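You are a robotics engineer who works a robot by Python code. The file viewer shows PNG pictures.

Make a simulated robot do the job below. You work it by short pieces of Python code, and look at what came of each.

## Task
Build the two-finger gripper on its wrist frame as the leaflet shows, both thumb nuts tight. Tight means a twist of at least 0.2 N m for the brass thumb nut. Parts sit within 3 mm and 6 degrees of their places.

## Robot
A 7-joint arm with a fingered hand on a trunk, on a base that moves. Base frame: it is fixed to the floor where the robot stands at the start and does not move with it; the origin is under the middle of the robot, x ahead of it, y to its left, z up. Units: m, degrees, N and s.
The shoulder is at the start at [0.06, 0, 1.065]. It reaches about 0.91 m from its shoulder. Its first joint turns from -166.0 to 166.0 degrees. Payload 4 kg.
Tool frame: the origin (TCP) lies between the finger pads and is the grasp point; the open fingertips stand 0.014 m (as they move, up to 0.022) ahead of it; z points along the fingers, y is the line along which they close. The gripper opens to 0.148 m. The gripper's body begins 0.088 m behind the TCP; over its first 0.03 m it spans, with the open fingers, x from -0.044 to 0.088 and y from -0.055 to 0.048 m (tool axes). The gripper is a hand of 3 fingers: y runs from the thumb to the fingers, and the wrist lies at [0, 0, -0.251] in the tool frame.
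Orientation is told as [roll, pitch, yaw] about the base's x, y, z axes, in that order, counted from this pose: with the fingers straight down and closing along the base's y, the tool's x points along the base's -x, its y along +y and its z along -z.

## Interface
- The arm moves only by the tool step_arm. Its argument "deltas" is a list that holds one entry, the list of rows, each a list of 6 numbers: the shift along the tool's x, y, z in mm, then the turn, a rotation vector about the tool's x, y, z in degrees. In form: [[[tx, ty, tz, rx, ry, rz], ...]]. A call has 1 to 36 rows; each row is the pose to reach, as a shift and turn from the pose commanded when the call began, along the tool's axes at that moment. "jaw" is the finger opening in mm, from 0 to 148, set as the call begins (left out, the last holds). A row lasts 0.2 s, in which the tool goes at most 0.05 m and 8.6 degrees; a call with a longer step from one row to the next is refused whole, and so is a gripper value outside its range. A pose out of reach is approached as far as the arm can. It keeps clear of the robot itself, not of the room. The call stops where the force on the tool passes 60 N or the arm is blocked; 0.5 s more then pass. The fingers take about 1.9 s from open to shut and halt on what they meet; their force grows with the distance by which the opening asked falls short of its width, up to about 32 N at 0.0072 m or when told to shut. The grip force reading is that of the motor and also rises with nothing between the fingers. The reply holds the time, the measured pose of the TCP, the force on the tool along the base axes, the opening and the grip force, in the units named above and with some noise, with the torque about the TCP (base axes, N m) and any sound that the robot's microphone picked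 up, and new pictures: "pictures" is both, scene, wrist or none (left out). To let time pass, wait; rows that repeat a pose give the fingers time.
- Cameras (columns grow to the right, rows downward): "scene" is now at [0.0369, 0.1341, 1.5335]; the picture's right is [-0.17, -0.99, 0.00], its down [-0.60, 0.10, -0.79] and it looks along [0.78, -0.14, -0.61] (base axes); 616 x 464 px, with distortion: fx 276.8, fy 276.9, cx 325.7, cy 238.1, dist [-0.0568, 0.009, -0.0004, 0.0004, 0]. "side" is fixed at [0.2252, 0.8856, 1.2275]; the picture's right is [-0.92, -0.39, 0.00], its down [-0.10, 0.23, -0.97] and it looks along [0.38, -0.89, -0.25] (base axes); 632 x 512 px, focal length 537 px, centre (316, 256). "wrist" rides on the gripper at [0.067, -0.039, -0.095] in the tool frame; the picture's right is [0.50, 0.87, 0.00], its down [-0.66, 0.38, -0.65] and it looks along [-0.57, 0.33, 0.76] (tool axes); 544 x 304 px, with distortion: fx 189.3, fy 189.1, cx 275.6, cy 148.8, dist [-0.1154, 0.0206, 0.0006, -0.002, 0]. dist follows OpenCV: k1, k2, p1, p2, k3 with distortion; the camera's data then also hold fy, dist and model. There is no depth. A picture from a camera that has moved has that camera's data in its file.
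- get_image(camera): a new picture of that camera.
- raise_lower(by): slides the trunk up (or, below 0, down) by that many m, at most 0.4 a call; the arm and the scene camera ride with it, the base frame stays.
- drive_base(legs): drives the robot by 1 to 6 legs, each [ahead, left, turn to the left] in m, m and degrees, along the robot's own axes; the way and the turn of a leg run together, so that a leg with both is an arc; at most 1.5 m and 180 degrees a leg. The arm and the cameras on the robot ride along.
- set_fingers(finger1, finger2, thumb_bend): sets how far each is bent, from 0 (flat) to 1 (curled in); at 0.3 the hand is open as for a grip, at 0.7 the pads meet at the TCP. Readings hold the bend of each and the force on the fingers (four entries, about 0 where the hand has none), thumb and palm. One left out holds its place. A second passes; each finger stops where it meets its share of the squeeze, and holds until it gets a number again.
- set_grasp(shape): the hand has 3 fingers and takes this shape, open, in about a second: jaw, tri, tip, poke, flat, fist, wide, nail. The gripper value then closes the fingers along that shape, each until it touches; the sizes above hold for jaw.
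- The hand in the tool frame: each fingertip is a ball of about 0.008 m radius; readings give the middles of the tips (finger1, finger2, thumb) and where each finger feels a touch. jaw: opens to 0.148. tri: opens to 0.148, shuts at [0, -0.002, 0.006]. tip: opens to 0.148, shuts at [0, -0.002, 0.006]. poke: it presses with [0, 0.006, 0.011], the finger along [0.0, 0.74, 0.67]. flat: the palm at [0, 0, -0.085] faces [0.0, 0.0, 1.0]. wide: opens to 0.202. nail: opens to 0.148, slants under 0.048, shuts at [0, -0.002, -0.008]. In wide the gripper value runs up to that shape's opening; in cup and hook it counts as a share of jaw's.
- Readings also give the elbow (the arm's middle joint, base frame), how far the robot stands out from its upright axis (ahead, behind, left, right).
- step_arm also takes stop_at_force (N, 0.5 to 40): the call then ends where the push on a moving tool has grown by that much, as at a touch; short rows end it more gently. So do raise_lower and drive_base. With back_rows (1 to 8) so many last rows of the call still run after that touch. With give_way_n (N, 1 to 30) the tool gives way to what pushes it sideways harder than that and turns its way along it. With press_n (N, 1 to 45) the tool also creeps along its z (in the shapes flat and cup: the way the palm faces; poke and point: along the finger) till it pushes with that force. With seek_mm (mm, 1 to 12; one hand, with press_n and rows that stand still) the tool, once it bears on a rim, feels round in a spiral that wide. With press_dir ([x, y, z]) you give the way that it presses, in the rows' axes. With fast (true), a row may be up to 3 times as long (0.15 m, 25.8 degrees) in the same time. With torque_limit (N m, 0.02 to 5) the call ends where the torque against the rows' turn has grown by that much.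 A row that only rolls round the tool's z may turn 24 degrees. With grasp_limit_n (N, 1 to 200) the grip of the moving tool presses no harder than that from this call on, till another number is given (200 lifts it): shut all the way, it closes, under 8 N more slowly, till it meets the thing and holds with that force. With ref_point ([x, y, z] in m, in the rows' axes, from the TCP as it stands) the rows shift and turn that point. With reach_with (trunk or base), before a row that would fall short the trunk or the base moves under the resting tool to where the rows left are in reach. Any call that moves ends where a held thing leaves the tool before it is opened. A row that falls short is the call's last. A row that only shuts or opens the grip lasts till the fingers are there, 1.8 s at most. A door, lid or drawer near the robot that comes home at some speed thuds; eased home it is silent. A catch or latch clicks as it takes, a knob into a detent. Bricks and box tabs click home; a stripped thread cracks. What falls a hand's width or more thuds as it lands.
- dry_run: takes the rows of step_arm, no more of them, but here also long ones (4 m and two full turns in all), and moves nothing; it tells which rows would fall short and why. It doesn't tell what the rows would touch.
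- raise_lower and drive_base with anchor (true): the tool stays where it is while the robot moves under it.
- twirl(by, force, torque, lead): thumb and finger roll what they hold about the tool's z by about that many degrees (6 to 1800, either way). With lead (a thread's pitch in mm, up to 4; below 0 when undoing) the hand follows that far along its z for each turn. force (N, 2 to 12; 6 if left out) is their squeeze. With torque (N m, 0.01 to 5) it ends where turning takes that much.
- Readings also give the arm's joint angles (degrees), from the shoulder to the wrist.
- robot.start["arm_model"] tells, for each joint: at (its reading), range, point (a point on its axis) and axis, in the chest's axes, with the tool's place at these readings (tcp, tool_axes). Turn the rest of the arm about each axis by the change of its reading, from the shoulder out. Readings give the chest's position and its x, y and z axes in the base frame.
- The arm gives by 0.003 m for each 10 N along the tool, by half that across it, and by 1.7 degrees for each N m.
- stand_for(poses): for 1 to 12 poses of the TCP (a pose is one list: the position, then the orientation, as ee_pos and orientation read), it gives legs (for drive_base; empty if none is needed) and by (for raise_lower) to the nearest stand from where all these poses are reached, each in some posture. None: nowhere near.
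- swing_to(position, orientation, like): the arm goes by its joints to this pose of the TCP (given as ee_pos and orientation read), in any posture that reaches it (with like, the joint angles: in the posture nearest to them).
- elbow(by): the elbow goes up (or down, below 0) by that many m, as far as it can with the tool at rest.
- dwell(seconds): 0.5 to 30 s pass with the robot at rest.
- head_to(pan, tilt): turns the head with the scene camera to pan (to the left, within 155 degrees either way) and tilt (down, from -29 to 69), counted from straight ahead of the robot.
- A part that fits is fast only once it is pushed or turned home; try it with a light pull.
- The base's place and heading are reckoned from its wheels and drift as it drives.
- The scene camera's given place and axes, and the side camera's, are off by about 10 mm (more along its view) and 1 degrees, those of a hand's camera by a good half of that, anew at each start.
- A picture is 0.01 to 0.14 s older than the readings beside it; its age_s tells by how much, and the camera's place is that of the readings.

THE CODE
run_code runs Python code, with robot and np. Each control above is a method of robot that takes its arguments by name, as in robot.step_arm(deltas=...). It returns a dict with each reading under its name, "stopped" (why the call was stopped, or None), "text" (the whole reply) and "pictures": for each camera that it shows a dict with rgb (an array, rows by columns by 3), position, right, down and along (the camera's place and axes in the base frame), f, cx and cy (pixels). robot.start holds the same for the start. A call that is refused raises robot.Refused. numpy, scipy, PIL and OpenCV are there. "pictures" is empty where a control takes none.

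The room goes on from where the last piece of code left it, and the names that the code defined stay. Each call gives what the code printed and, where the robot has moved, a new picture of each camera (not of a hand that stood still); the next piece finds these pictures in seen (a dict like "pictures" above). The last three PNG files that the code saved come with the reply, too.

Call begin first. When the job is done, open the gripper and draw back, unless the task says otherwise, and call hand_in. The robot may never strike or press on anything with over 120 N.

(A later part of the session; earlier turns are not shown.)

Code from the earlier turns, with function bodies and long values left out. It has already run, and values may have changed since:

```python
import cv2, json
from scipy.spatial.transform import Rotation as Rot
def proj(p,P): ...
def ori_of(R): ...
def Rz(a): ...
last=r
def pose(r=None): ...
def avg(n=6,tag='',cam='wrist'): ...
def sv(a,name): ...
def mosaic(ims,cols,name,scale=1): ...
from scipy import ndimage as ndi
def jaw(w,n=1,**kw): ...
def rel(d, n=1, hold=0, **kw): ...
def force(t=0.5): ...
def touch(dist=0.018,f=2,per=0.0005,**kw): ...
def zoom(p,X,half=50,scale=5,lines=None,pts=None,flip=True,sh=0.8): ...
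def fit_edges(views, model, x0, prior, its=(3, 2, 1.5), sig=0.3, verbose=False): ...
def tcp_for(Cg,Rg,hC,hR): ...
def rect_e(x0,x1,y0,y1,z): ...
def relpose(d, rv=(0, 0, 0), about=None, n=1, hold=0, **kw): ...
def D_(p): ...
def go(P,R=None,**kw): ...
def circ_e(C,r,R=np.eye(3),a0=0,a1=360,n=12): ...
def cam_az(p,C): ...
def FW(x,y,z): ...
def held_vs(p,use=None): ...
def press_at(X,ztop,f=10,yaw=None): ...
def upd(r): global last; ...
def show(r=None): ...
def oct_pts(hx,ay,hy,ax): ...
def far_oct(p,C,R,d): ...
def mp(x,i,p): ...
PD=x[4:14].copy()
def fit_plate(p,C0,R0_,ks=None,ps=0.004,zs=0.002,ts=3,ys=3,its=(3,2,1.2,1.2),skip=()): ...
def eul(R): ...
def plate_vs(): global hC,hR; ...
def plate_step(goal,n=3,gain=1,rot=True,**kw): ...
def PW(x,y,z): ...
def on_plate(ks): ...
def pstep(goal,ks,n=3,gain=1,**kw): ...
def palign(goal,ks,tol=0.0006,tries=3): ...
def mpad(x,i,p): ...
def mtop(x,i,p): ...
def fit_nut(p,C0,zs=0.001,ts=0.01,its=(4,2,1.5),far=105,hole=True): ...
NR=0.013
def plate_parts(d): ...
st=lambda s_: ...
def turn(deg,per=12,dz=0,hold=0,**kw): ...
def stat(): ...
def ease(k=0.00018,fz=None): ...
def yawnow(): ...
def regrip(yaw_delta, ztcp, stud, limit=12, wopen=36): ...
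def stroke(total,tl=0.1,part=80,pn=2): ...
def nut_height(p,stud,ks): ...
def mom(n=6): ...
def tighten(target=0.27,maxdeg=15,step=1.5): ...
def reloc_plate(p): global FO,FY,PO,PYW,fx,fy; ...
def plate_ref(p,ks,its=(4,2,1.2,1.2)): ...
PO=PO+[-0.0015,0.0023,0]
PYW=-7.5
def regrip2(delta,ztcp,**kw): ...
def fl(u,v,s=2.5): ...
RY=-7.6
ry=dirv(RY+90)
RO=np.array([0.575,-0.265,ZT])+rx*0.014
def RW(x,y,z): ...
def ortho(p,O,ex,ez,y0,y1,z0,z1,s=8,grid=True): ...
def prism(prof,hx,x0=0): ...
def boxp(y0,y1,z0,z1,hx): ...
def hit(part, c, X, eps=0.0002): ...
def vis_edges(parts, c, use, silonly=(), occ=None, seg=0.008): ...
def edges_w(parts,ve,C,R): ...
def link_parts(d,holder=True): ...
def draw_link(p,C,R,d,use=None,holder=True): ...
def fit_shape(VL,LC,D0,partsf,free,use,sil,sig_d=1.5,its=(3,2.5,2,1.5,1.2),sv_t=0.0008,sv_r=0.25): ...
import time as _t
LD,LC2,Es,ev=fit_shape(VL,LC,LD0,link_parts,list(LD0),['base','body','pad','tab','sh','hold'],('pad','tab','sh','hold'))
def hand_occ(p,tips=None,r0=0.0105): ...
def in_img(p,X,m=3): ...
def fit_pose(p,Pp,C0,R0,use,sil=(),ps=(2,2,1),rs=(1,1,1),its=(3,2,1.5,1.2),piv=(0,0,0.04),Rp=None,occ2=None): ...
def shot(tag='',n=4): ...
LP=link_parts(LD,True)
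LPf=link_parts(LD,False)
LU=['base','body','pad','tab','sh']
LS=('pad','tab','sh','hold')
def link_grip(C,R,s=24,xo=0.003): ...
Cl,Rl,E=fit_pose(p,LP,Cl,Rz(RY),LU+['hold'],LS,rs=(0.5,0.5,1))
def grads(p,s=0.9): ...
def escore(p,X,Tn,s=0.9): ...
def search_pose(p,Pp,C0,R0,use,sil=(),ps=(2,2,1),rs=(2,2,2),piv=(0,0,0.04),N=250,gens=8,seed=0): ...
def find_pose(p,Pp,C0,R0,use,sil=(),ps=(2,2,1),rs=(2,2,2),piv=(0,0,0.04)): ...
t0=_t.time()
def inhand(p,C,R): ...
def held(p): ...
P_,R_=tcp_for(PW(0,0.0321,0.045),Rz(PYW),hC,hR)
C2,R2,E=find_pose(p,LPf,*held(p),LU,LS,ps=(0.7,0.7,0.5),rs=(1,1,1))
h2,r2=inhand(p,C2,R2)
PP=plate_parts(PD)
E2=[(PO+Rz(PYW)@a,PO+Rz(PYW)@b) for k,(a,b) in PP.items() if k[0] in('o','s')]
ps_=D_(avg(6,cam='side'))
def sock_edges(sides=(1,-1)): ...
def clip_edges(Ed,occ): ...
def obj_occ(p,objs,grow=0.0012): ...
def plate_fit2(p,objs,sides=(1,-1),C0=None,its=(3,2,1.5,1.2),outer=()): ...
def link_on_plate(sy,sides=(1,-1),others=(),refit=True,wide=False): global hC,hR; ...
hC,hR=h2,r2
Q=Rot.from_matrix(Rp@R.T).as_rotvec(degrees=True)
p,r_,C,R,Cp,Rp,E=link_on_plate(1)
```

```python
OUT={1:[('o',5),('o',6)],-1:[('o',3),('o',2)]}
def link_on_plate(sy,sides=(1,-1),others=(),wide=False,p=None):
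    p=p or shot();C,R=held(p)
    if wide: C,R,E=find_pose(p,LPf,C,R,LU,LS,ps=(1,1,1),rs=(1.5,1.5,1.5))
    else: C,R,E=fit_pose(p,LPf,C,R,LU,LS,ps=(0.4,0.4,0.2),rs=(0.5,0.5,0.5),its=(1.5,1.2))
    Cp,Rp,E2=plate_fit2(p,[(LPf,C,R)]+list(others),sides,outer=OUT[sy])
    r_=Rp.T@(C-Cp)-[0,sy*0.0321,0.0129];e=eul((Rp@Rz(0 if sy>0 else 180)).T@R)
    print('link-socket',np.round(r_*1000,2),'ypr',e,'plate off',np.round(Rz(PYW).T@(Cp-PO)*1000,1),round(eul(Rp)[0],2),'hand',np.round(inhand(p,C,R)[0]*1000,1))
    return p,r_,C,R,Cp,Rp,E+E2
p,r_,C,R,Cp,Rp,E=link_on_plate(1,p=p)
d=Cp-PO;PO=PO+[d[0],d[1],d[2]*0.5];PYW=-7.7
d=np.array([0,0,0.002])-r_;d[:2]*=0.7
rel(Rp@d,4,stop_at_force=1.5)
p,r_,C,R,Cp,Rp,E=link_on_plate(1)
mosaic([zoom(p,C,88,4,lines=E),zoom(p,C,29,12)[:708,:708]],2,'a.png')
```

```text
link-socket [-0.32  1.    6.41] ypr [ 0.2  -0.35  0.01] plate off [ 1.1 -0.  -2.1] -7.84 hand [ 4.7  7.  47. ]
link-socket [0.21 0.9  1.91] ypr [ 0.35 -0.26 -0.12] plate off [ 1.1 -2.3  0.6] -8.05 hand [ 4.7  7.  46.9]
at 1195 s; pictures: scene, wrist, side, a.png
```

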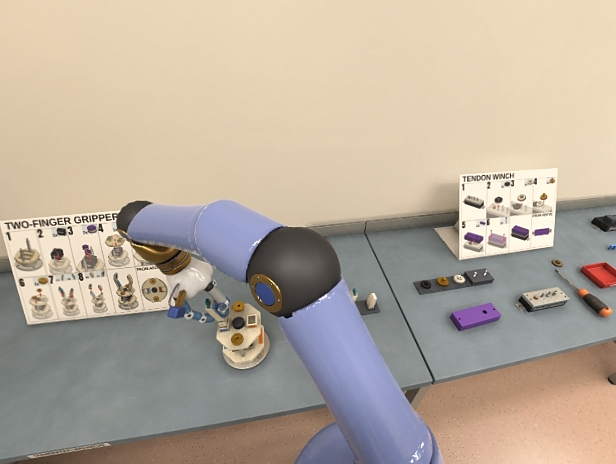

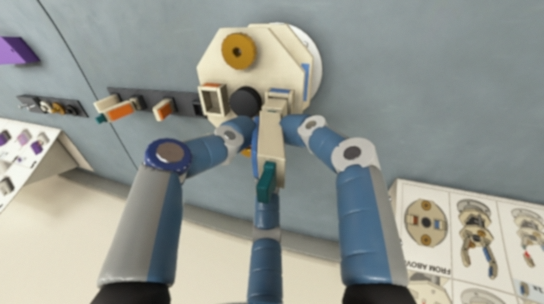

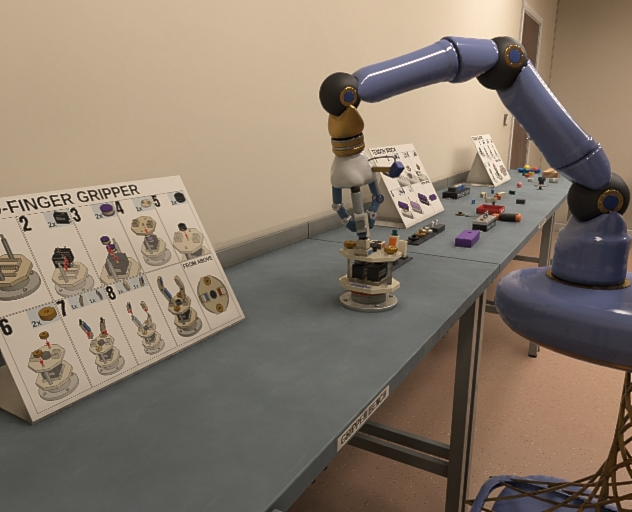

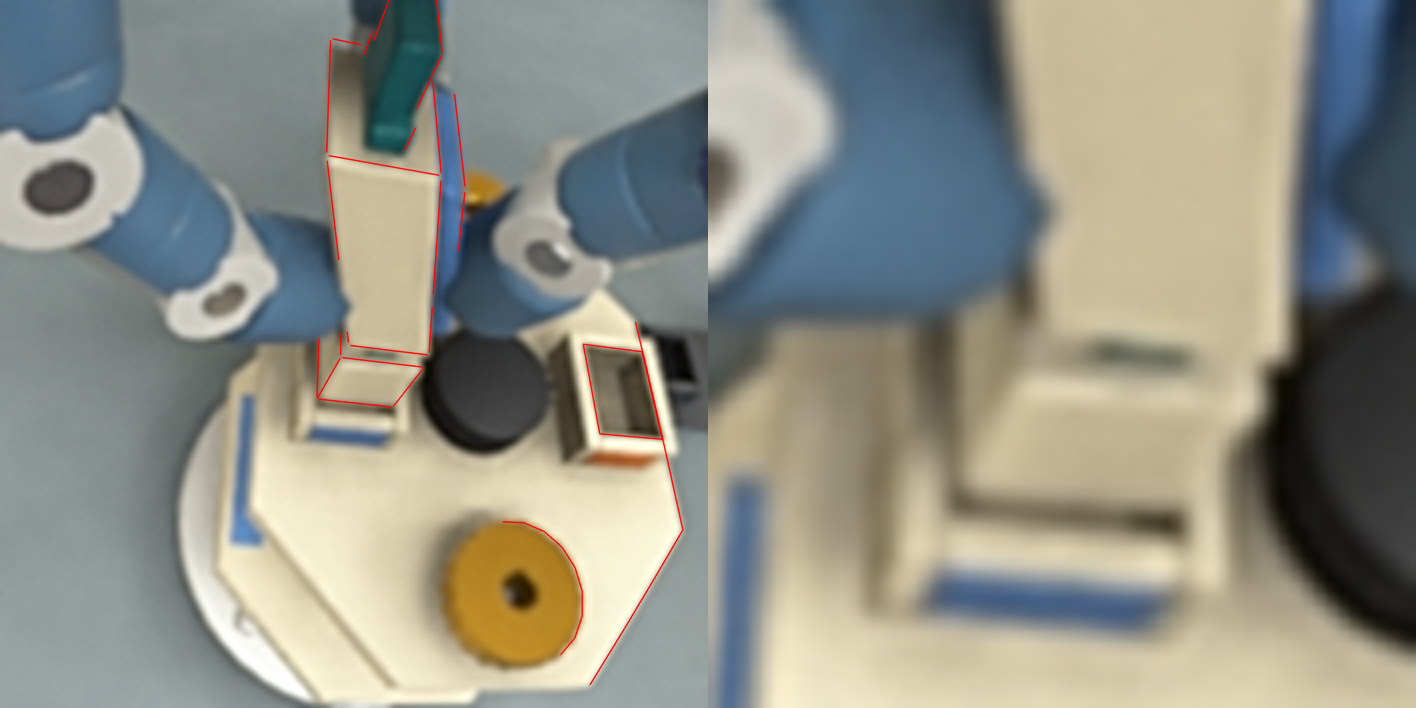

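```python
print(force());z0=pose()[0][2]
touch(0.008,1.5,per=0.0003);show();print('dz',pose()[0][2]-z0,force())
p,r_,C,R,Cp,Rp,E=link_on_plate(1)
mosaic([zoom(p,C,88,4,lines=E),zoom(p,C,29,12)[:708,:708]],2,'a.png')
```

```text
[ 0.1  -0.09 -0.03]
t 1197.4 pos [0.5455, -0.083, 1.0191] ori [-15.2, -5.5, -37.6] F [0.3, -0.4, -0.1] M [0.01, -0.01, 0.02] w 0.0135 gf 14.2 stop stopped in row 5: the force on the tool changed by as much as was aske
dz -0.0029000000000001247 [-0.35  0.03  0.21]
link-socket [0.07 0.82 0.06] ypr [ 0.58  1.12 -0.1 ] plate off [ 0.9 -0.4  0.1] -8.04 hand [ 5.4  6.6 47.5]
at 1198 s; pictures: scene, wrist, side, a.png
```

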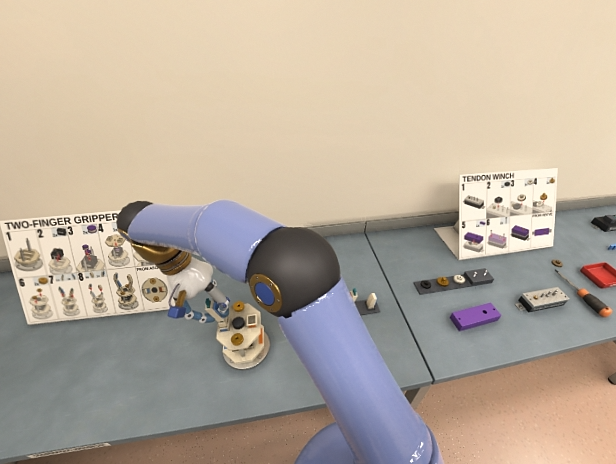

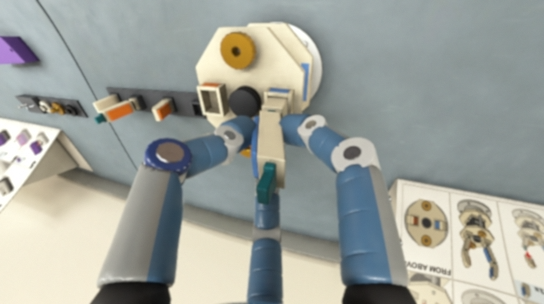

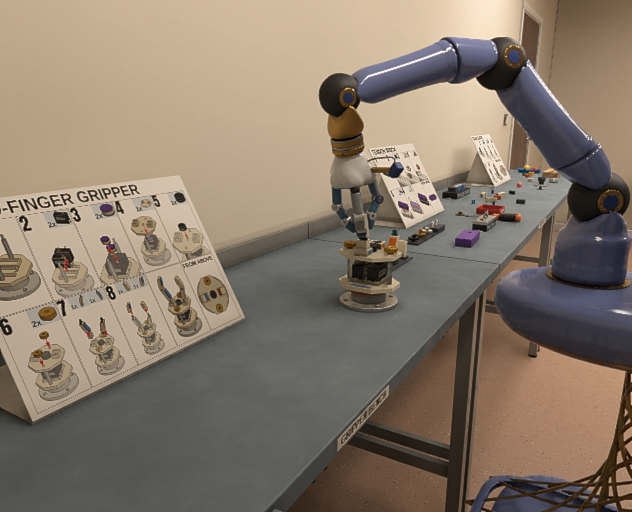

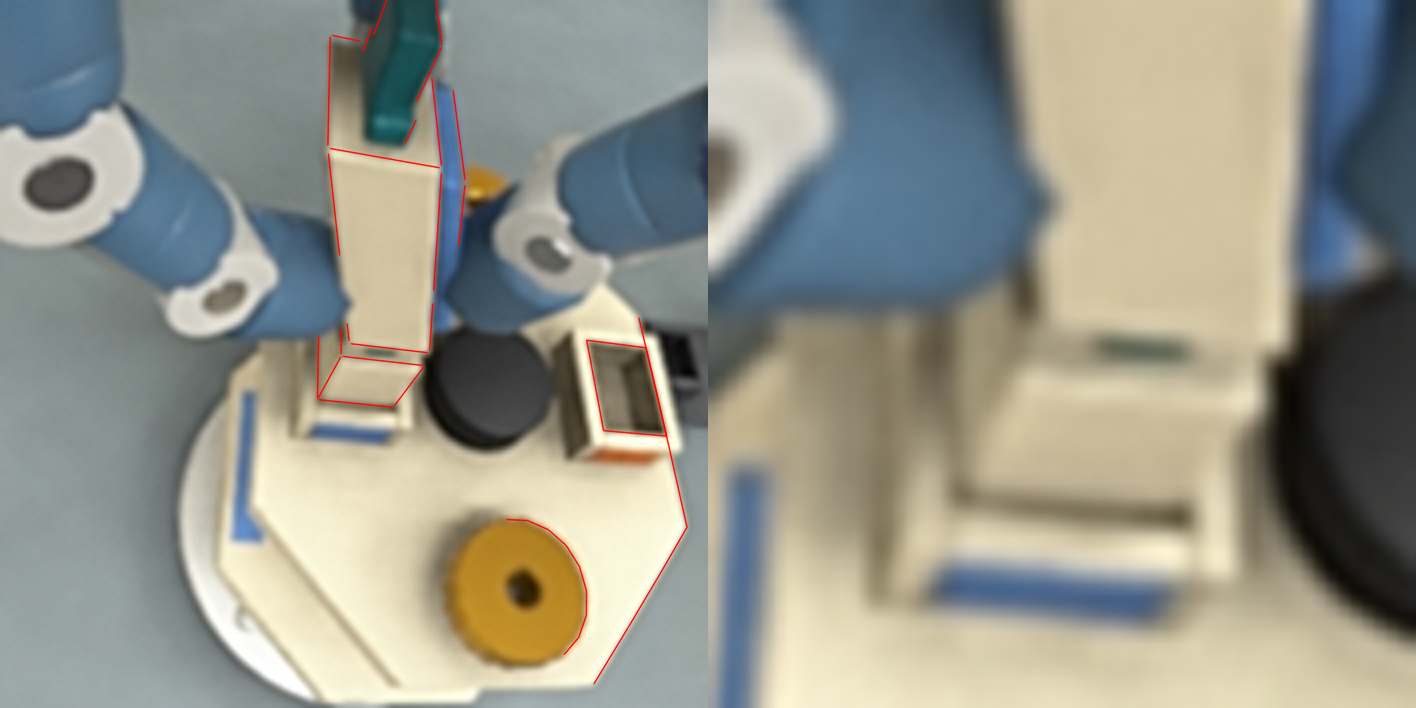

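```python
rel(Rz(PYW)@[-0.0004,0.0002,0]);print(force());z0=pose()[0][2]
touch(0.006,2.5,per=0.0003);show();print('dz',pose()[0][2]-z0,force())
p,r_,C,R,Cp,Rp,E=link_on_plate(1,wide=True)
mosaic([zoom(p,C,88,4,lines=E),zoom(p,C,29,12)[:708,:708]],2,'a.png')
```

```text
[-0.62  0.2   0.2 ]
t 1203.8 pos [0.5437, -0.0831, 1.0151] ori [-15.2, -5.5, -37.6] F [-0.8, -0.7, -0.3] M [-0.06, 0.01, 0.02] w 0.0132 gf 13.7 stop 
dz -0.0052000000000000934 [-0.45 -0.47  0.02]
link-socket [-0.89  1.78 -5.42] ypr [ 0.98  1.03 -0.15] plate off [-0.8 -2.1  1.1] -8.22 hand [ 5.8  6.5 46.9]
at 1204 s; pictures: scene, wrist, side, a.png
```

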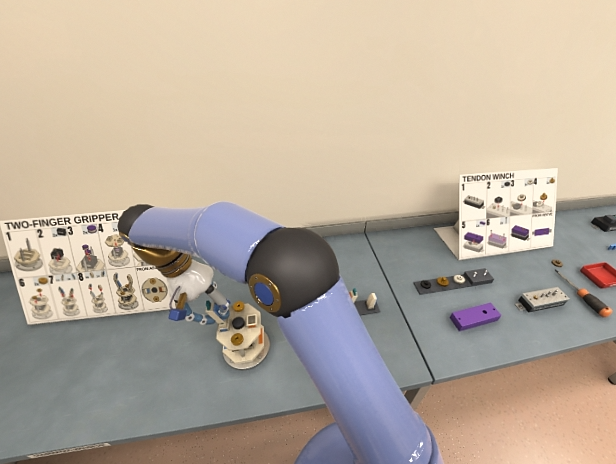

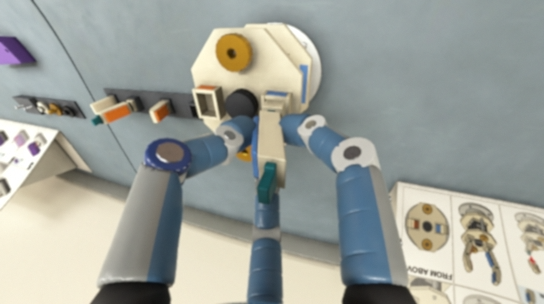

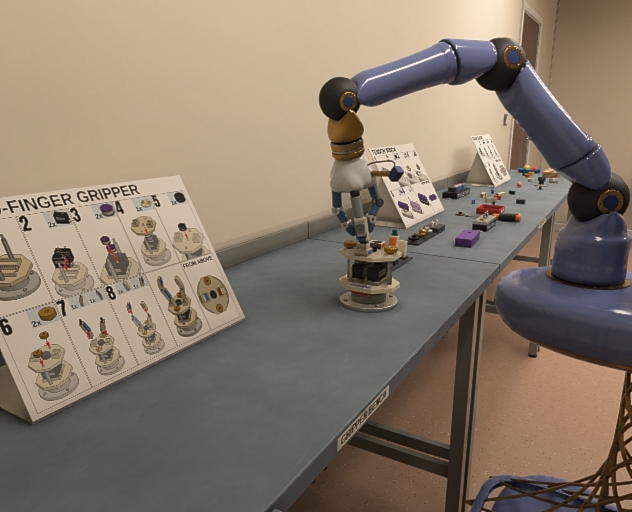

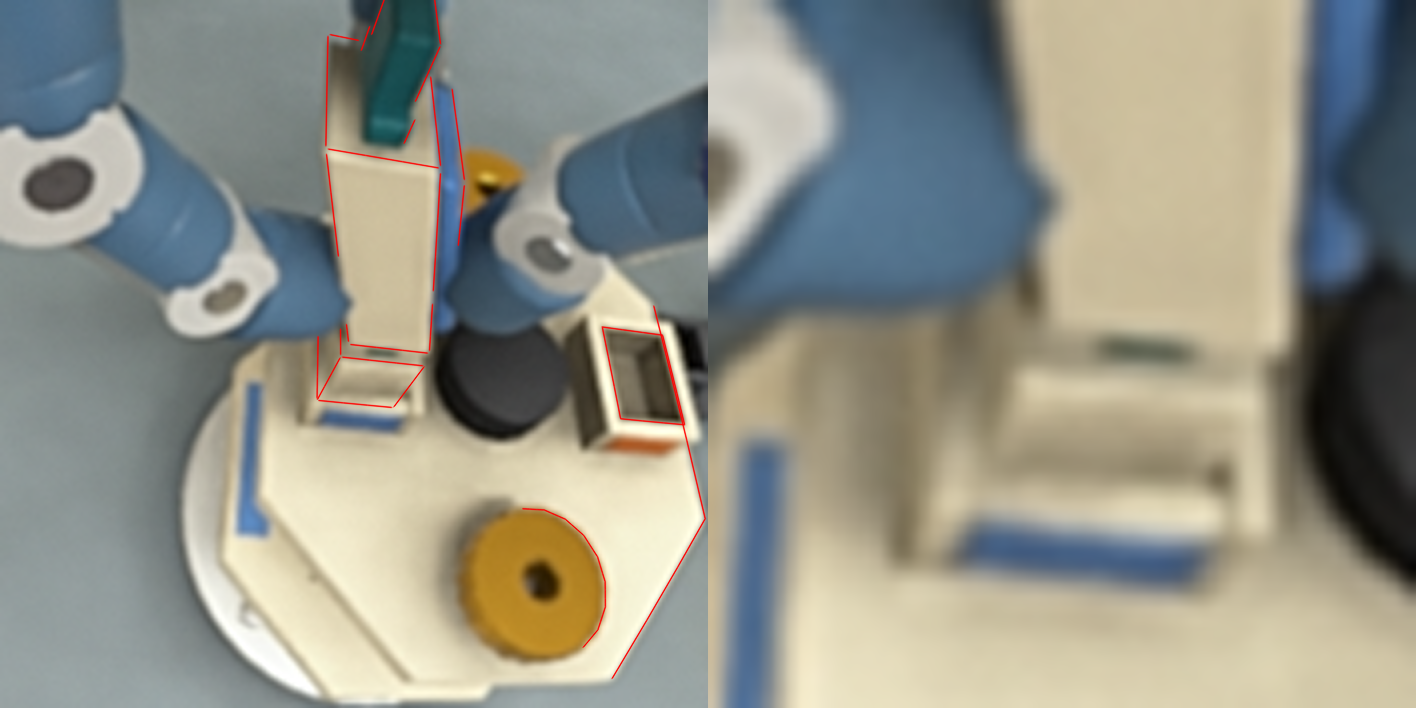

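```python
z0=pose()[0][2]
touch(0.011,5,per=0.0004);show();print('dz',pose()[0][2]-z0,force(),last['finger forces'])
p,r_,C,R,Cp,Rp,E=link_on_plate(1)
mosaic([zoom(p,C,88,4,lines=E),zoom(p,C,29,12)[:708,:708]],2,'a.png')
```

```text
!! 1208.7 heard: snap
t 1208.7 pos [0.5447, -0.0833, 1.0082] ori [-15.2, -5.5, -37.6] F [0.1, -0.7, 2.1] M [-0.02, -0.01, -0.01] w 0.0143 gf 14.1 stop stopped in row 19: the force on the tool changed by as much as was ask
dz -0.006899999999999906 [ 0.71 -0.73  1.89] [15.9, 7.1, 0.1, 0.1, 17.2, 0.0]
link-socket [ -0.44   1.09 -11.49] ypr [1.05 0.   0.36] plate off [ 0.6 -1.6  0.6] -8.25 hand [ 5.   6.7 46.6]
at 1209 s; pictures: scene, wrist, side, a.png
```

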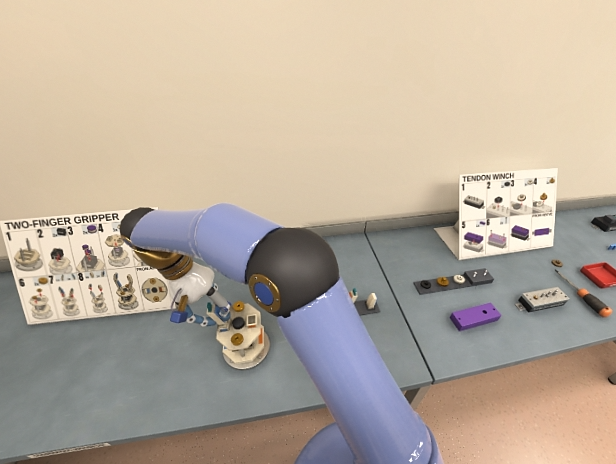

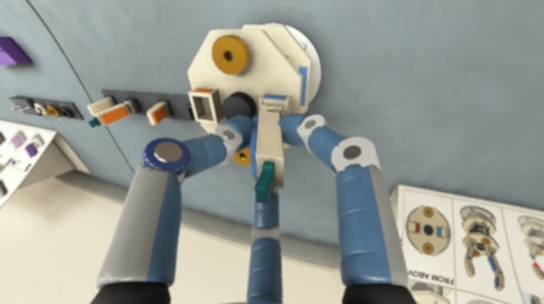

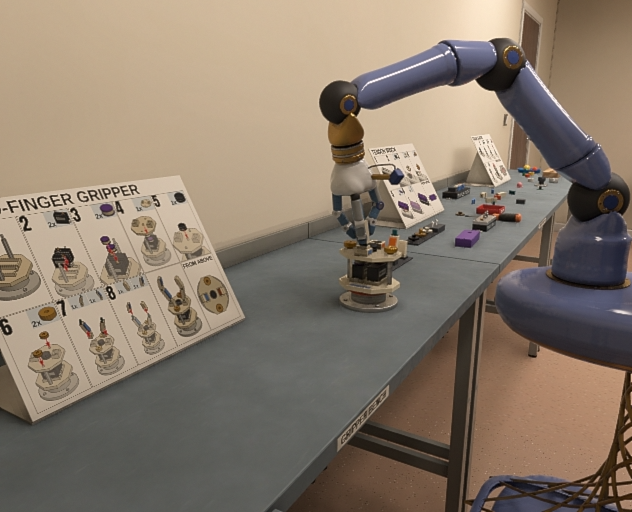

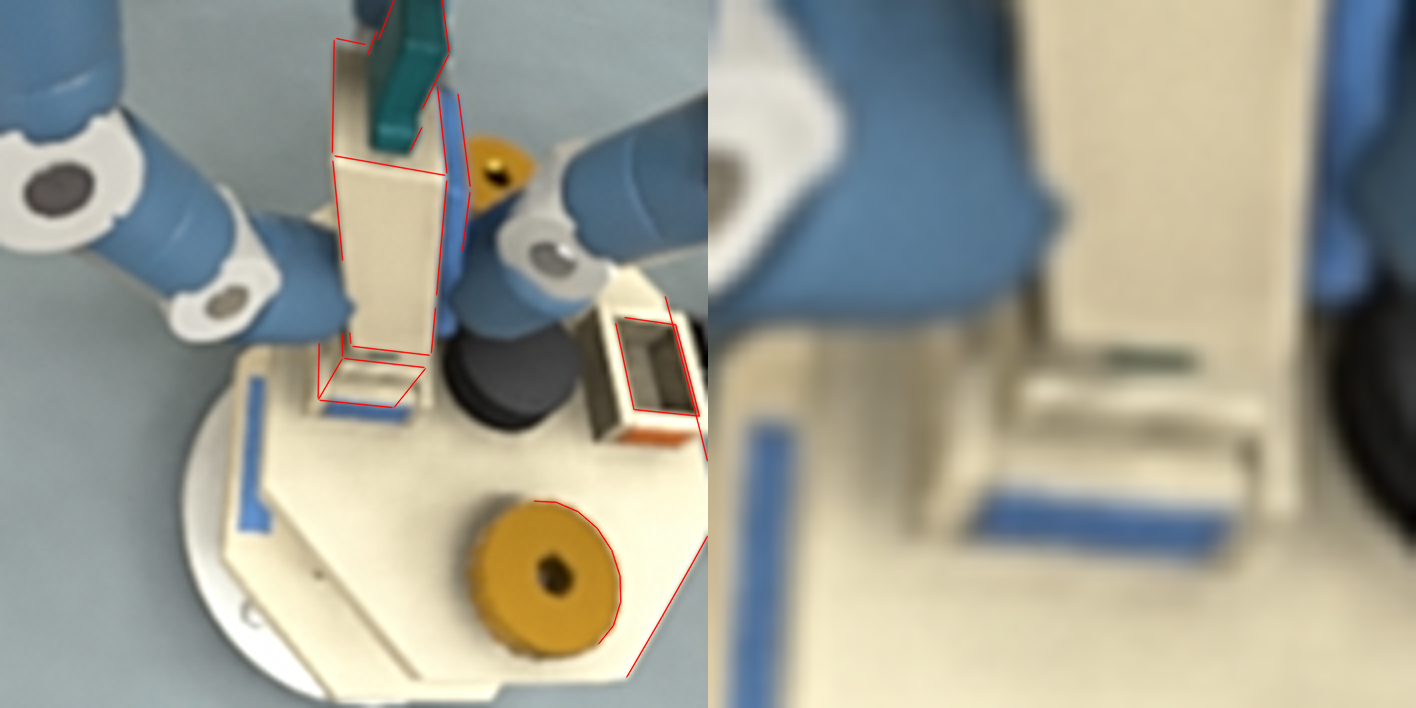

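```python
rel([0,0,-0.0008],2);print('push',force())
rel([0,0,0.0028],4,stop_at_force=7);print('pull',force());show()
ease(fz=0)
jaw(54,1)
P,R=pose();go(P-R[:,2]*0.09,R,step=0.012,stop_at_force=4)
p=shot();BLc=(PW(0,0.0321,0.0005),Rz(PYW));C,R,E=find_pose(p,LPf,*BLc,LU[1:],LS,ps=(1.5,1.5,1),rs=(0.5,0.5,0.5));print(Rz(PYW).T@(C-PO),eul(R))
sv(zoom(p,C+[0,0,0.04],80,4,lines=E),'a.png')
rel([0,0,0.02],2)
Cl,Rl=LC2['ol'][0],Rz(RY+180)
G,Rg=link_grip(Cl,Rl,xo=0.004);print(G,ori_of(Rg))
P,R=pose();go([G[0],G[1]-0.03,P[2]],Rg)
go(G-Rg[:,2]*0.062,Rg);print(last['elbow'],last['joint angles'])
p=shot();Cl,Rl,E=find_pose(p,LP,Cl,Rl,LU+['hold'],LS,ps=(2,2,0.8),rs=(0.5,0.5,1));print(Rz(RY).T@(Cl-RO),eul(Rl))
sv(zoom(p,Cl+[0,0,0.05],80,4,lines=E),'b.png')
```

```text
push [ 0.39 -0.5   1.91]
pull [ 0.19 -0.68 -3.04]
t 1212.7 pos [0.5452, -0.0829, 1.0074] ori [-15.1, -5.6, -37.5] F [0.19, -0.68, -3.04] M [0.0, -0.01, 0.03] w 0.0138 gf 13.8 stop 
[0.0013 0.0322 0.0004] [-8.03  0.14 -0.13]
[ 0.5727 -0.4225  0.9013] [ 15.4487   8.7432 -36.4118]
[0.2903, -0.4218, 1.344] [24.8, 29.1, 11.5, 94.8, 13.3, 62.1, -81.8]
[ 0.0006 -0.1505  0.0046] [172.71   0.54   0.78]
at 1225 s; pictures: scene, wrist, side, a.png, b.png
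```

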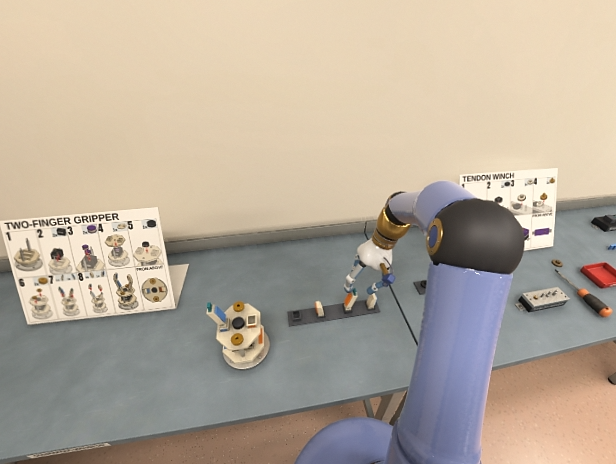

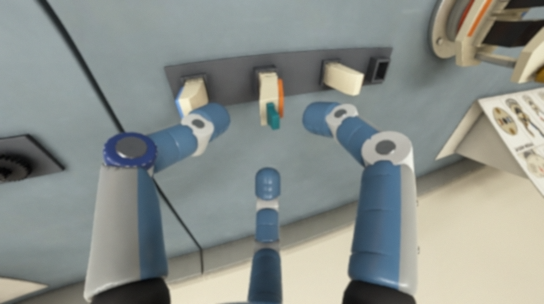

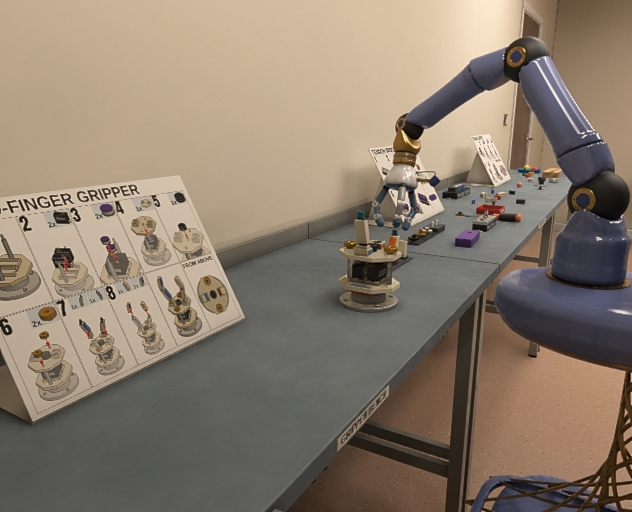

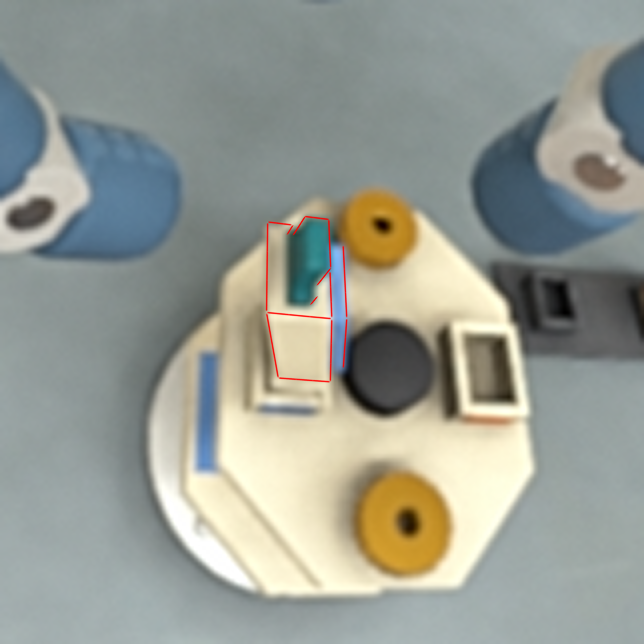

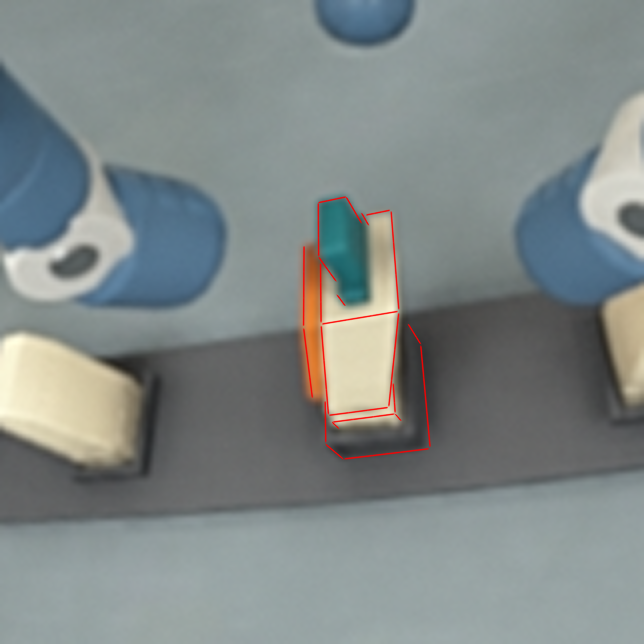

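```python
RO_=Rz(RY+180)
G,Rg=link_grip(Cl,RO_,xo=0.0035)
go(G-Rg[:,2]*0.025,Rg,step=0.008,stop_at_force=3)
p=shot();Cl,Rl,E=find_pose(p,LP,Cl,RO_,LU+['hold'],LS,ps=(1.5,1.5,0.8),rs=(0.5,0.5,1));print(Rz(RY).T@(Cl-RO),eul(Rl))
G,Rg=link_grip(Cl,RO_,xo=0.0035);jaw(46,1)
go(G,Rg,step=0.006,stop_at_force=3);jaw(36,1)
p=shot();Cl,Rl,E=find_pose(p,LP,Cl,RO_,LU+['hold'],LS,ps=(1.5,1.5,0.8),rs=(0.5,0.5,1));print(Rz(RY).T@(Cl-RO),eul(Rl))
G,Rg=link_grip(Cl,RO_,xo=0.0035);print('off',Rz(RY).T@(G-p['tcp'][0])*1000);show()
sv(zoom(p,Cl+[0,0,0.05],80,5,lines=E),'a.png')
```

```text
[ 0.0004 -0.1499  0.0056] [172.44   0.97   0.17]
[-0.001  -0.1515  0.0048] [172.95   0.02   0.42]
off [ 0.4557 -1.106   0.6251]
t 1230.1 pos [0.5702, -0.4221, 0.9025] ori [15.6, 8.9, -36.2] F [-0.14, -0.05, 0.47] M [0.0, 0.02, 0.02] w 0.0332 gf 0.0 stop
at 1230 s; pictures: scene, wrist, side, a.png
```

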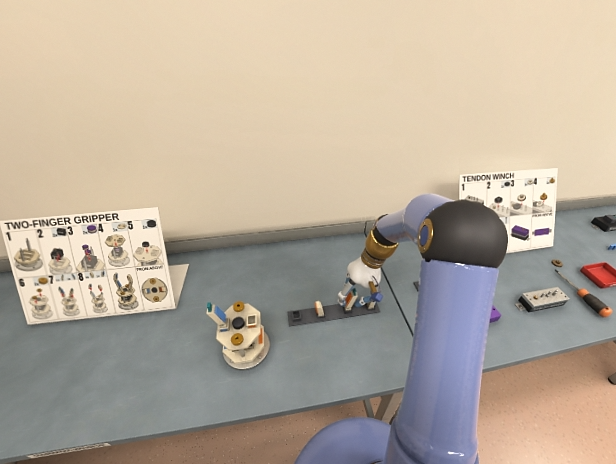

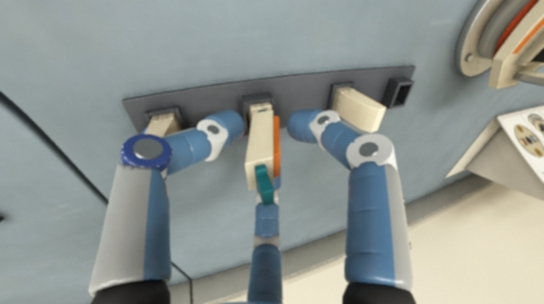

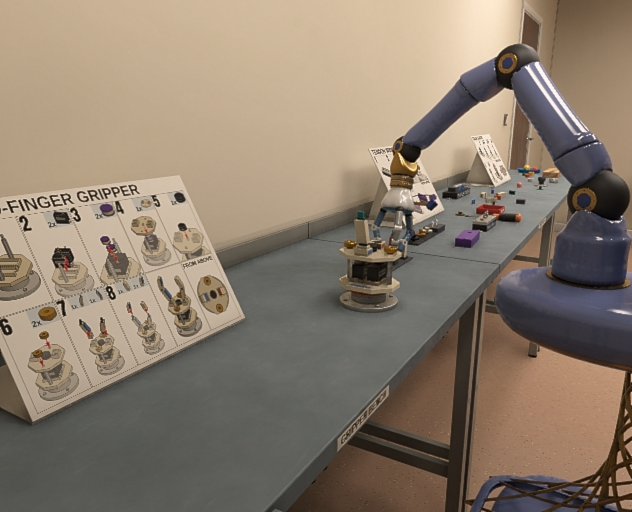

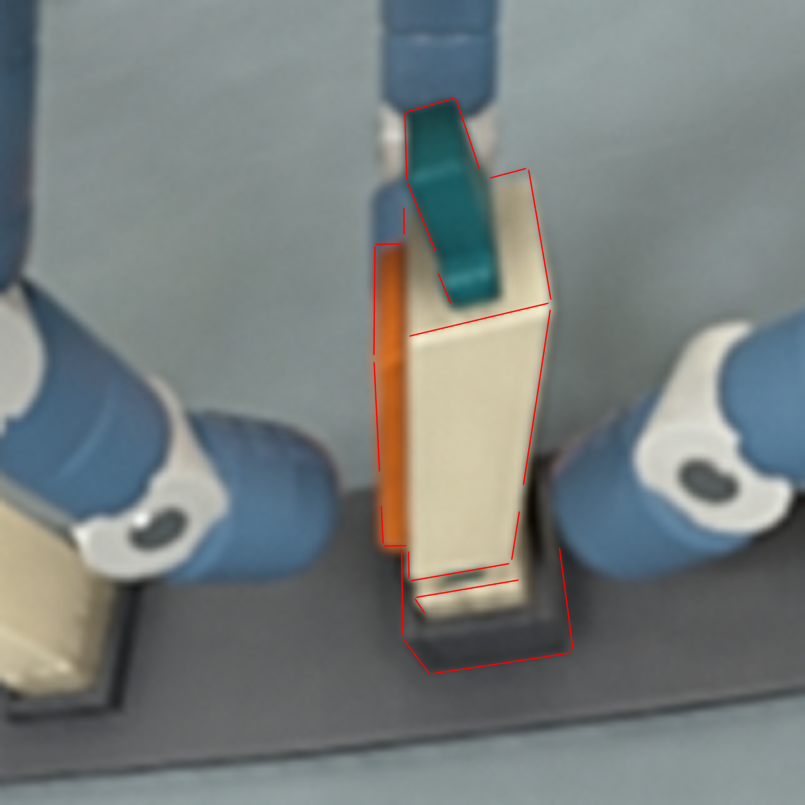

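```python
rel(Rz(RY)@[0.0008,-0.0006,0])
jaw(0,2,grasp_limit_n=14);show();print(last['finger forces'],last['touch'])
print(ease(fz=0))
z0=pose()[0][2]
rel([0,0,0.006],4,stop_at_force=6);show()
rel([0,0,0.018],6,stop_at_force=6);show()
p=shot();P,R=p['tcp'];C2,R2,E=find_pose(p,LPf,Cl+[0,0,0.024],RO_,LU,LS,ps=(2,2,1),rs=(2,2,3));print(Rz(RY).T@(C2-RO),eul(R2))
print(last['finger forces'],last['touch'])
hC,hR=inhand(p,C2,R2);print(hC*1000)
sv(zoom(p,C2+[0,0,0.05],80,5,lines=E),'a.png')
```

```text
t 1232.0 pos [0.5717, -0.4211, 0.8996] ori [15.6, 8.8, -36.2] F [0.09, -0.21, -0.02] M [-0.01, 0.02, 0.03] w 0.0149 gf 9.5 stop 
[7.3, 5.2, 0.1, 0.1, 7.9, 0.0] [[0.0121, 0.0053, 0.0065], [-0.006, 0.0043, 0.0065], [0.0026, -0.0108, 0.0062]]
[-0.53 -0.2   0.15]
t 1233.7 pos [0.5718, -0.4215, 0.9069] ori [15.7, 8.9, -36.2] F [-0.1, -0.1, -0.6] M [0.02, 0.03, 0.03] w 0.0149 gf 12.5 stop 
t 1235.3 pos [0.5712, -0.4218, 0.9261] ori [15.7, 8.9, -36.2] F [0.1, -0.1, -0.2] M [0.01, 0.0, -0.02] w 0.0149 gf 14.3 stop 
[ 0.001  -0.1503  0.0291] [172.27   3.45   1.7 ]
[13.4, 9.6, 0.1, 0.0, 13.7, 0.0] [[0.0127, 0.0039, 0.0059], [-0.0054, 0.003, 0.005], [0.003, -0.0108, 0.0052]]
[-2.8586 -8.7901 45.9449]
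at 1235 s; pictures: scene, wrist, side, a.png
```

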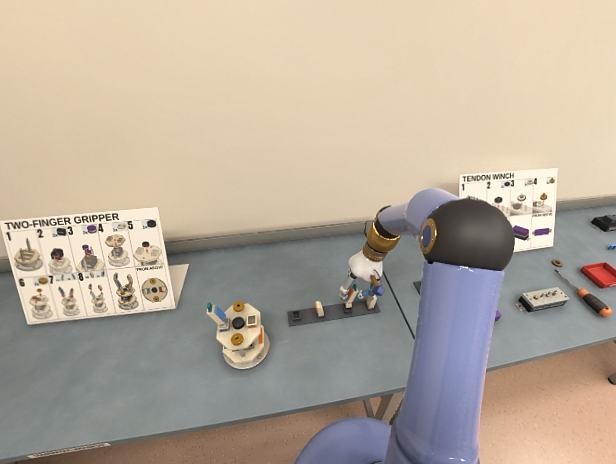

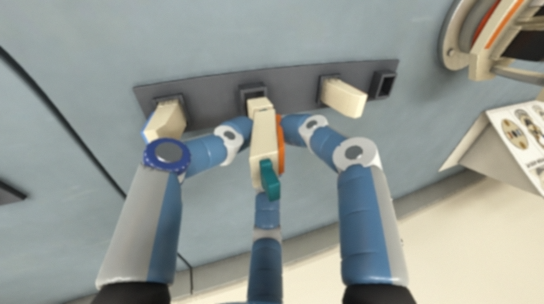

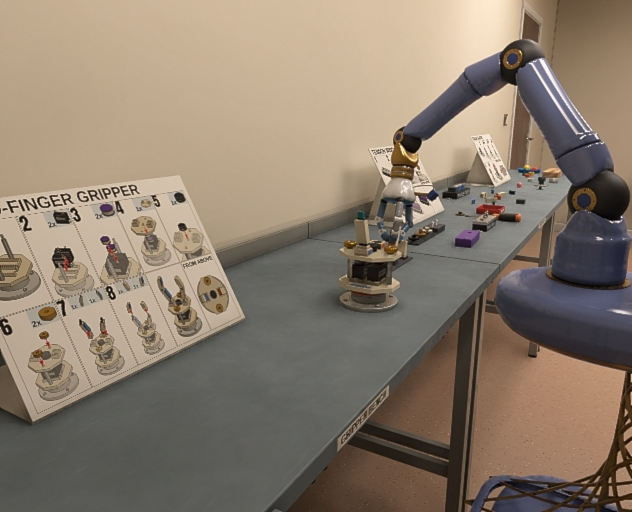

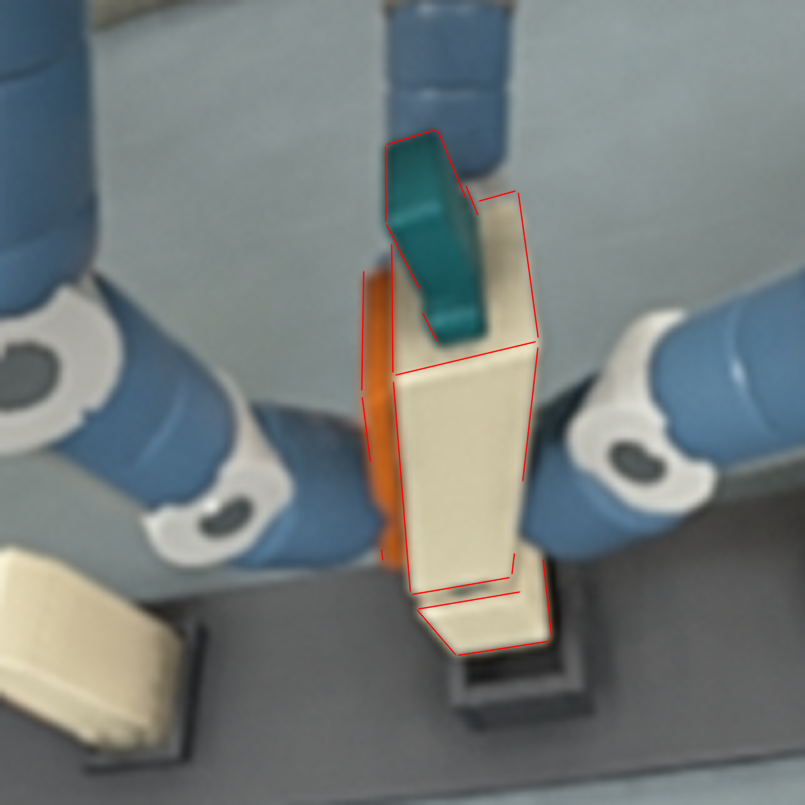

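```python
rel([0,0,0.13],6)
p=shot();C2,R2,E=find_pose(p,LPf,*held(p),LU,LS,ps=(0.7,0.7,0.5),rs=(1,1,1));h2,r2=inhand(p,C2,R2);print(h2*1000,eul(hR.T@r2),eul(R2))
hC,hR=h2,r2
P_,R_=tcp_for(PW(0,-0.0321-0.04,0.045),Rz(PYW+180),hC,hR);go(P_,R_)
P_,R_=tcp_for(PW(0,-0.0321,0.04),Rz(PYW+180),hC,hR);go(P_,R_,step=0.015,stop_at_force=4);show();print(last['elbow'],last['joint angles'],last['finger forces'])
p=shot();C2,R2,E=find_pose(p,LPf,*held(p),LU,LS,ps=(0.7,0.7,0.5),rs=(1,1,1));h2,r2=inhand(p,C2,R2);print(h2*1000,eul(hR.T@r2),eul(R2))
hC,hR=h2,r2
oth=[(LPf,*BLc)]
p,r_,C,R,Cp,Rp,E=link_on_plate(-1,sides=(-1,),others=oth,p=p)
sv(zoom(p,C,100,4,lines=E+draw_link(p,Cp+Rp@[0,0.0321,0.0005],Rp,LD,holder=False)),'a.png')
```

```text
[-2.7145 -8.62   46.1086] [ 0.32  0.26 -0.59] [172.62   3.75   1.26]
t 1241.0 pos [0.536, -0.1595, 1.0456] ori [15.1, 12.5, -36.5] F [-0.6, 0.3, -0.7] M [0.01, 0.01, 0.0] w 0.0144 gf 13.9 stop 
[0.243, -0.3225, 1.3846] [0.9, 14.8, 23.4, 101.2, 15.1, 62.3, -45.3] [14.3, 6.5, 0.2, 0.1, 15.1, 0.0]
[-1.9179 -8.8269 46.4204] [ 0.46 -0.91 -0.44] [172.83  -0.64  -0.53]
link-socket [-1.16 -0.05 27.  ] ypr [ 0.73 -0.47 -0.4 ] plate off [ 0.9 -0.9  0.1] -7.8 hand [-1.9 -8.8 46.4]
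at 1241 s; pictures: scene, wrist, side, a.png
```

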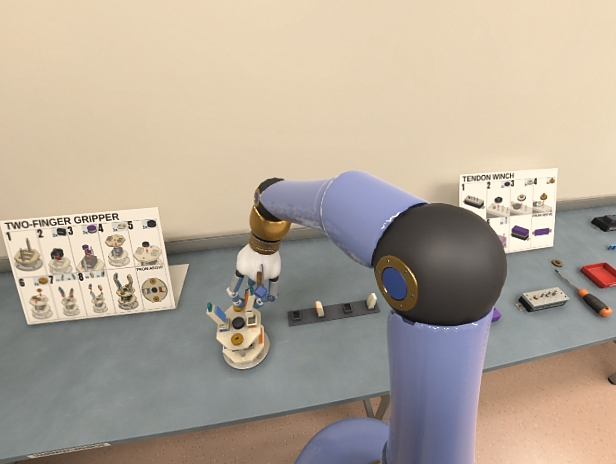

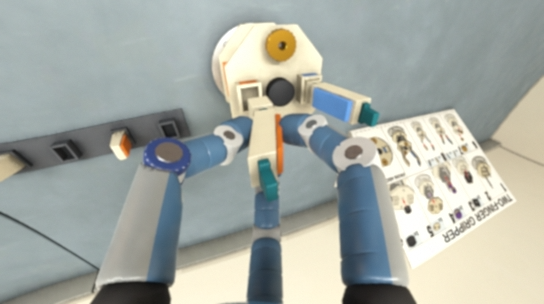

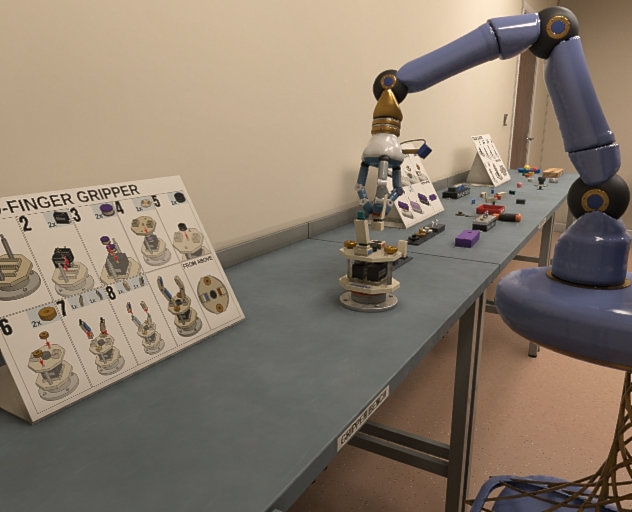

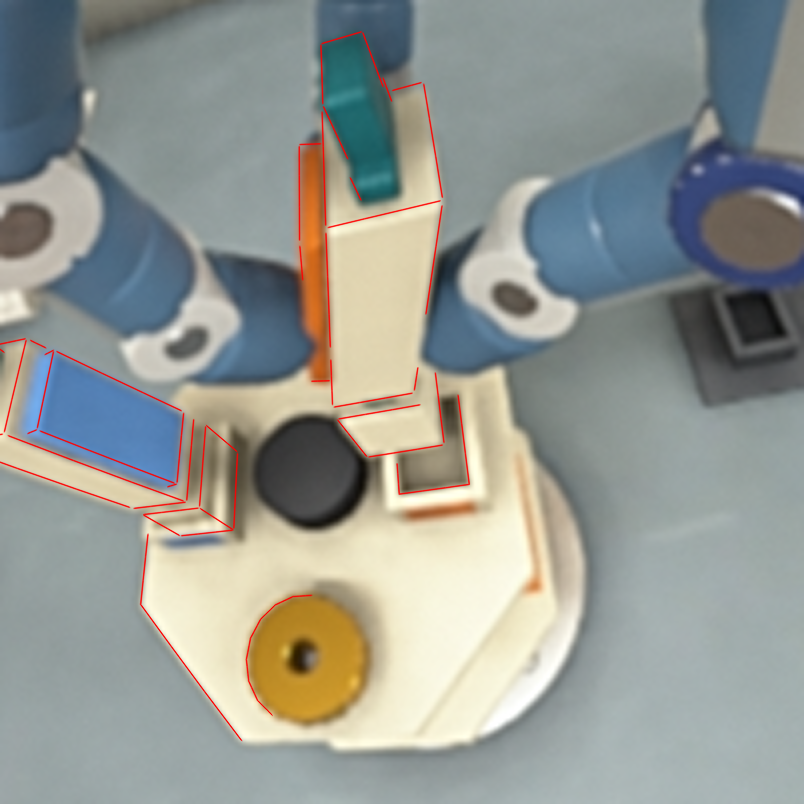

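```python
def plate_fit2(p,objs,sides=(1,-1),C0=None,its=(3,2,1.5,1.2),outer=()):
    C0=PO if C0 is None else C0;R0=Rz(PYW);ho=hand_occ(p,p['tips']);oo=obj_occ(p,objs)
    def PR(x): return C0+x[:3]/1000,Rot.from_rotvec(x[3:],degrees=True).as_matrix()@R0
    x=np.zeros(6)
    for rng in its:
        C,R=PR(x);oc=lambda X:(lambda W:ho(W)|oo(W)|~in_img(p,W))(C+X@R.T)
        N0=np.array([-0.045,0,0.0138]);az=cam_az(p,C+R@N0)-PYW;P0=np.array([0,0,0.0118]);a2=cam_az(p,C+R@P0)-PYW
        Ed=sock_edges(sides)+circ_e(N0,NR,np.eye(3),az+180-85,az+180+85,8)+circ_e(P0,0.0139,np.eye(3),a2+180-85,a2+180+85,8)+circ_e(P0*0,0.0139,np.eye(3),a2-80,a2+80,8)+[PP[k] for k in outer]
        Ed=clip_edges(Ed,oc)
        m=lambda x,i,p:[(PR(x)[0]+PR(x)[1]@A,PR(x)[0]+PR(x)[1]@B) for A,B in Ed]
        x=fit_edges([p],m,x,lambda x:np.r_[x[:2]/2.5,x[2]/0.8,x[3:5]/0.15,x[5]/0.6],its=(rng,))
    return PR(x)+(m(x,0,p),)
PYW=-7.85
p,r_,C,R,Cp,Rp,E=link_on_plate(-1,sides=(-1,),others=oth,p=p)
Q=Rot.from_matrix(Rp@Rz(180)@R.T).as_rotvec(degrees=True)
relpose(Rp@(np.array([0,0,0.012])-r_),0.7*Q,about=C,n=4,stop_at_force=3)
p,r_,C,R,Cp,Rp,E=link_on_plate(-1,sides=(-1,),others=oth)
d=np.array([0,0,0.003])-r_;d[:2]*=0.8
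rel(Rp@d,5,stop_at_force=1.5)
p,r_,C,R,Cp,Rp,E=link_on_plate(-1,sides=(-1,),others=oth)
mosaic([zoom(p,C,88,4,lines=E),zoom(p,C,29,12)[:708,:708]],2,'a.png')
```

```text
link-socket [-1.48 -0.24 28.01] ypr [ 0.66 -0.48 -0.  ] plate off [ 1.2 -0.4 -0.7] -7.74 hand [-1.9 -8.8 46.4]
link-socket [-0.76  0.39  9.88] ypr [ 0.19 -0.65 -0.38] plate off [-0.   0.   0.2] -8.11 hand [-1.9 -8.8 46.5]
link-socket [-0.72 -0.28  4.04] ypr [-0.04 -0.8  -0.12] plate off [ 0.6  1.2 -0.2] -7.57 hand [-2.1 -9.  46.3]
at 1244 s; pictures: scene, wrist, side, a.png
```

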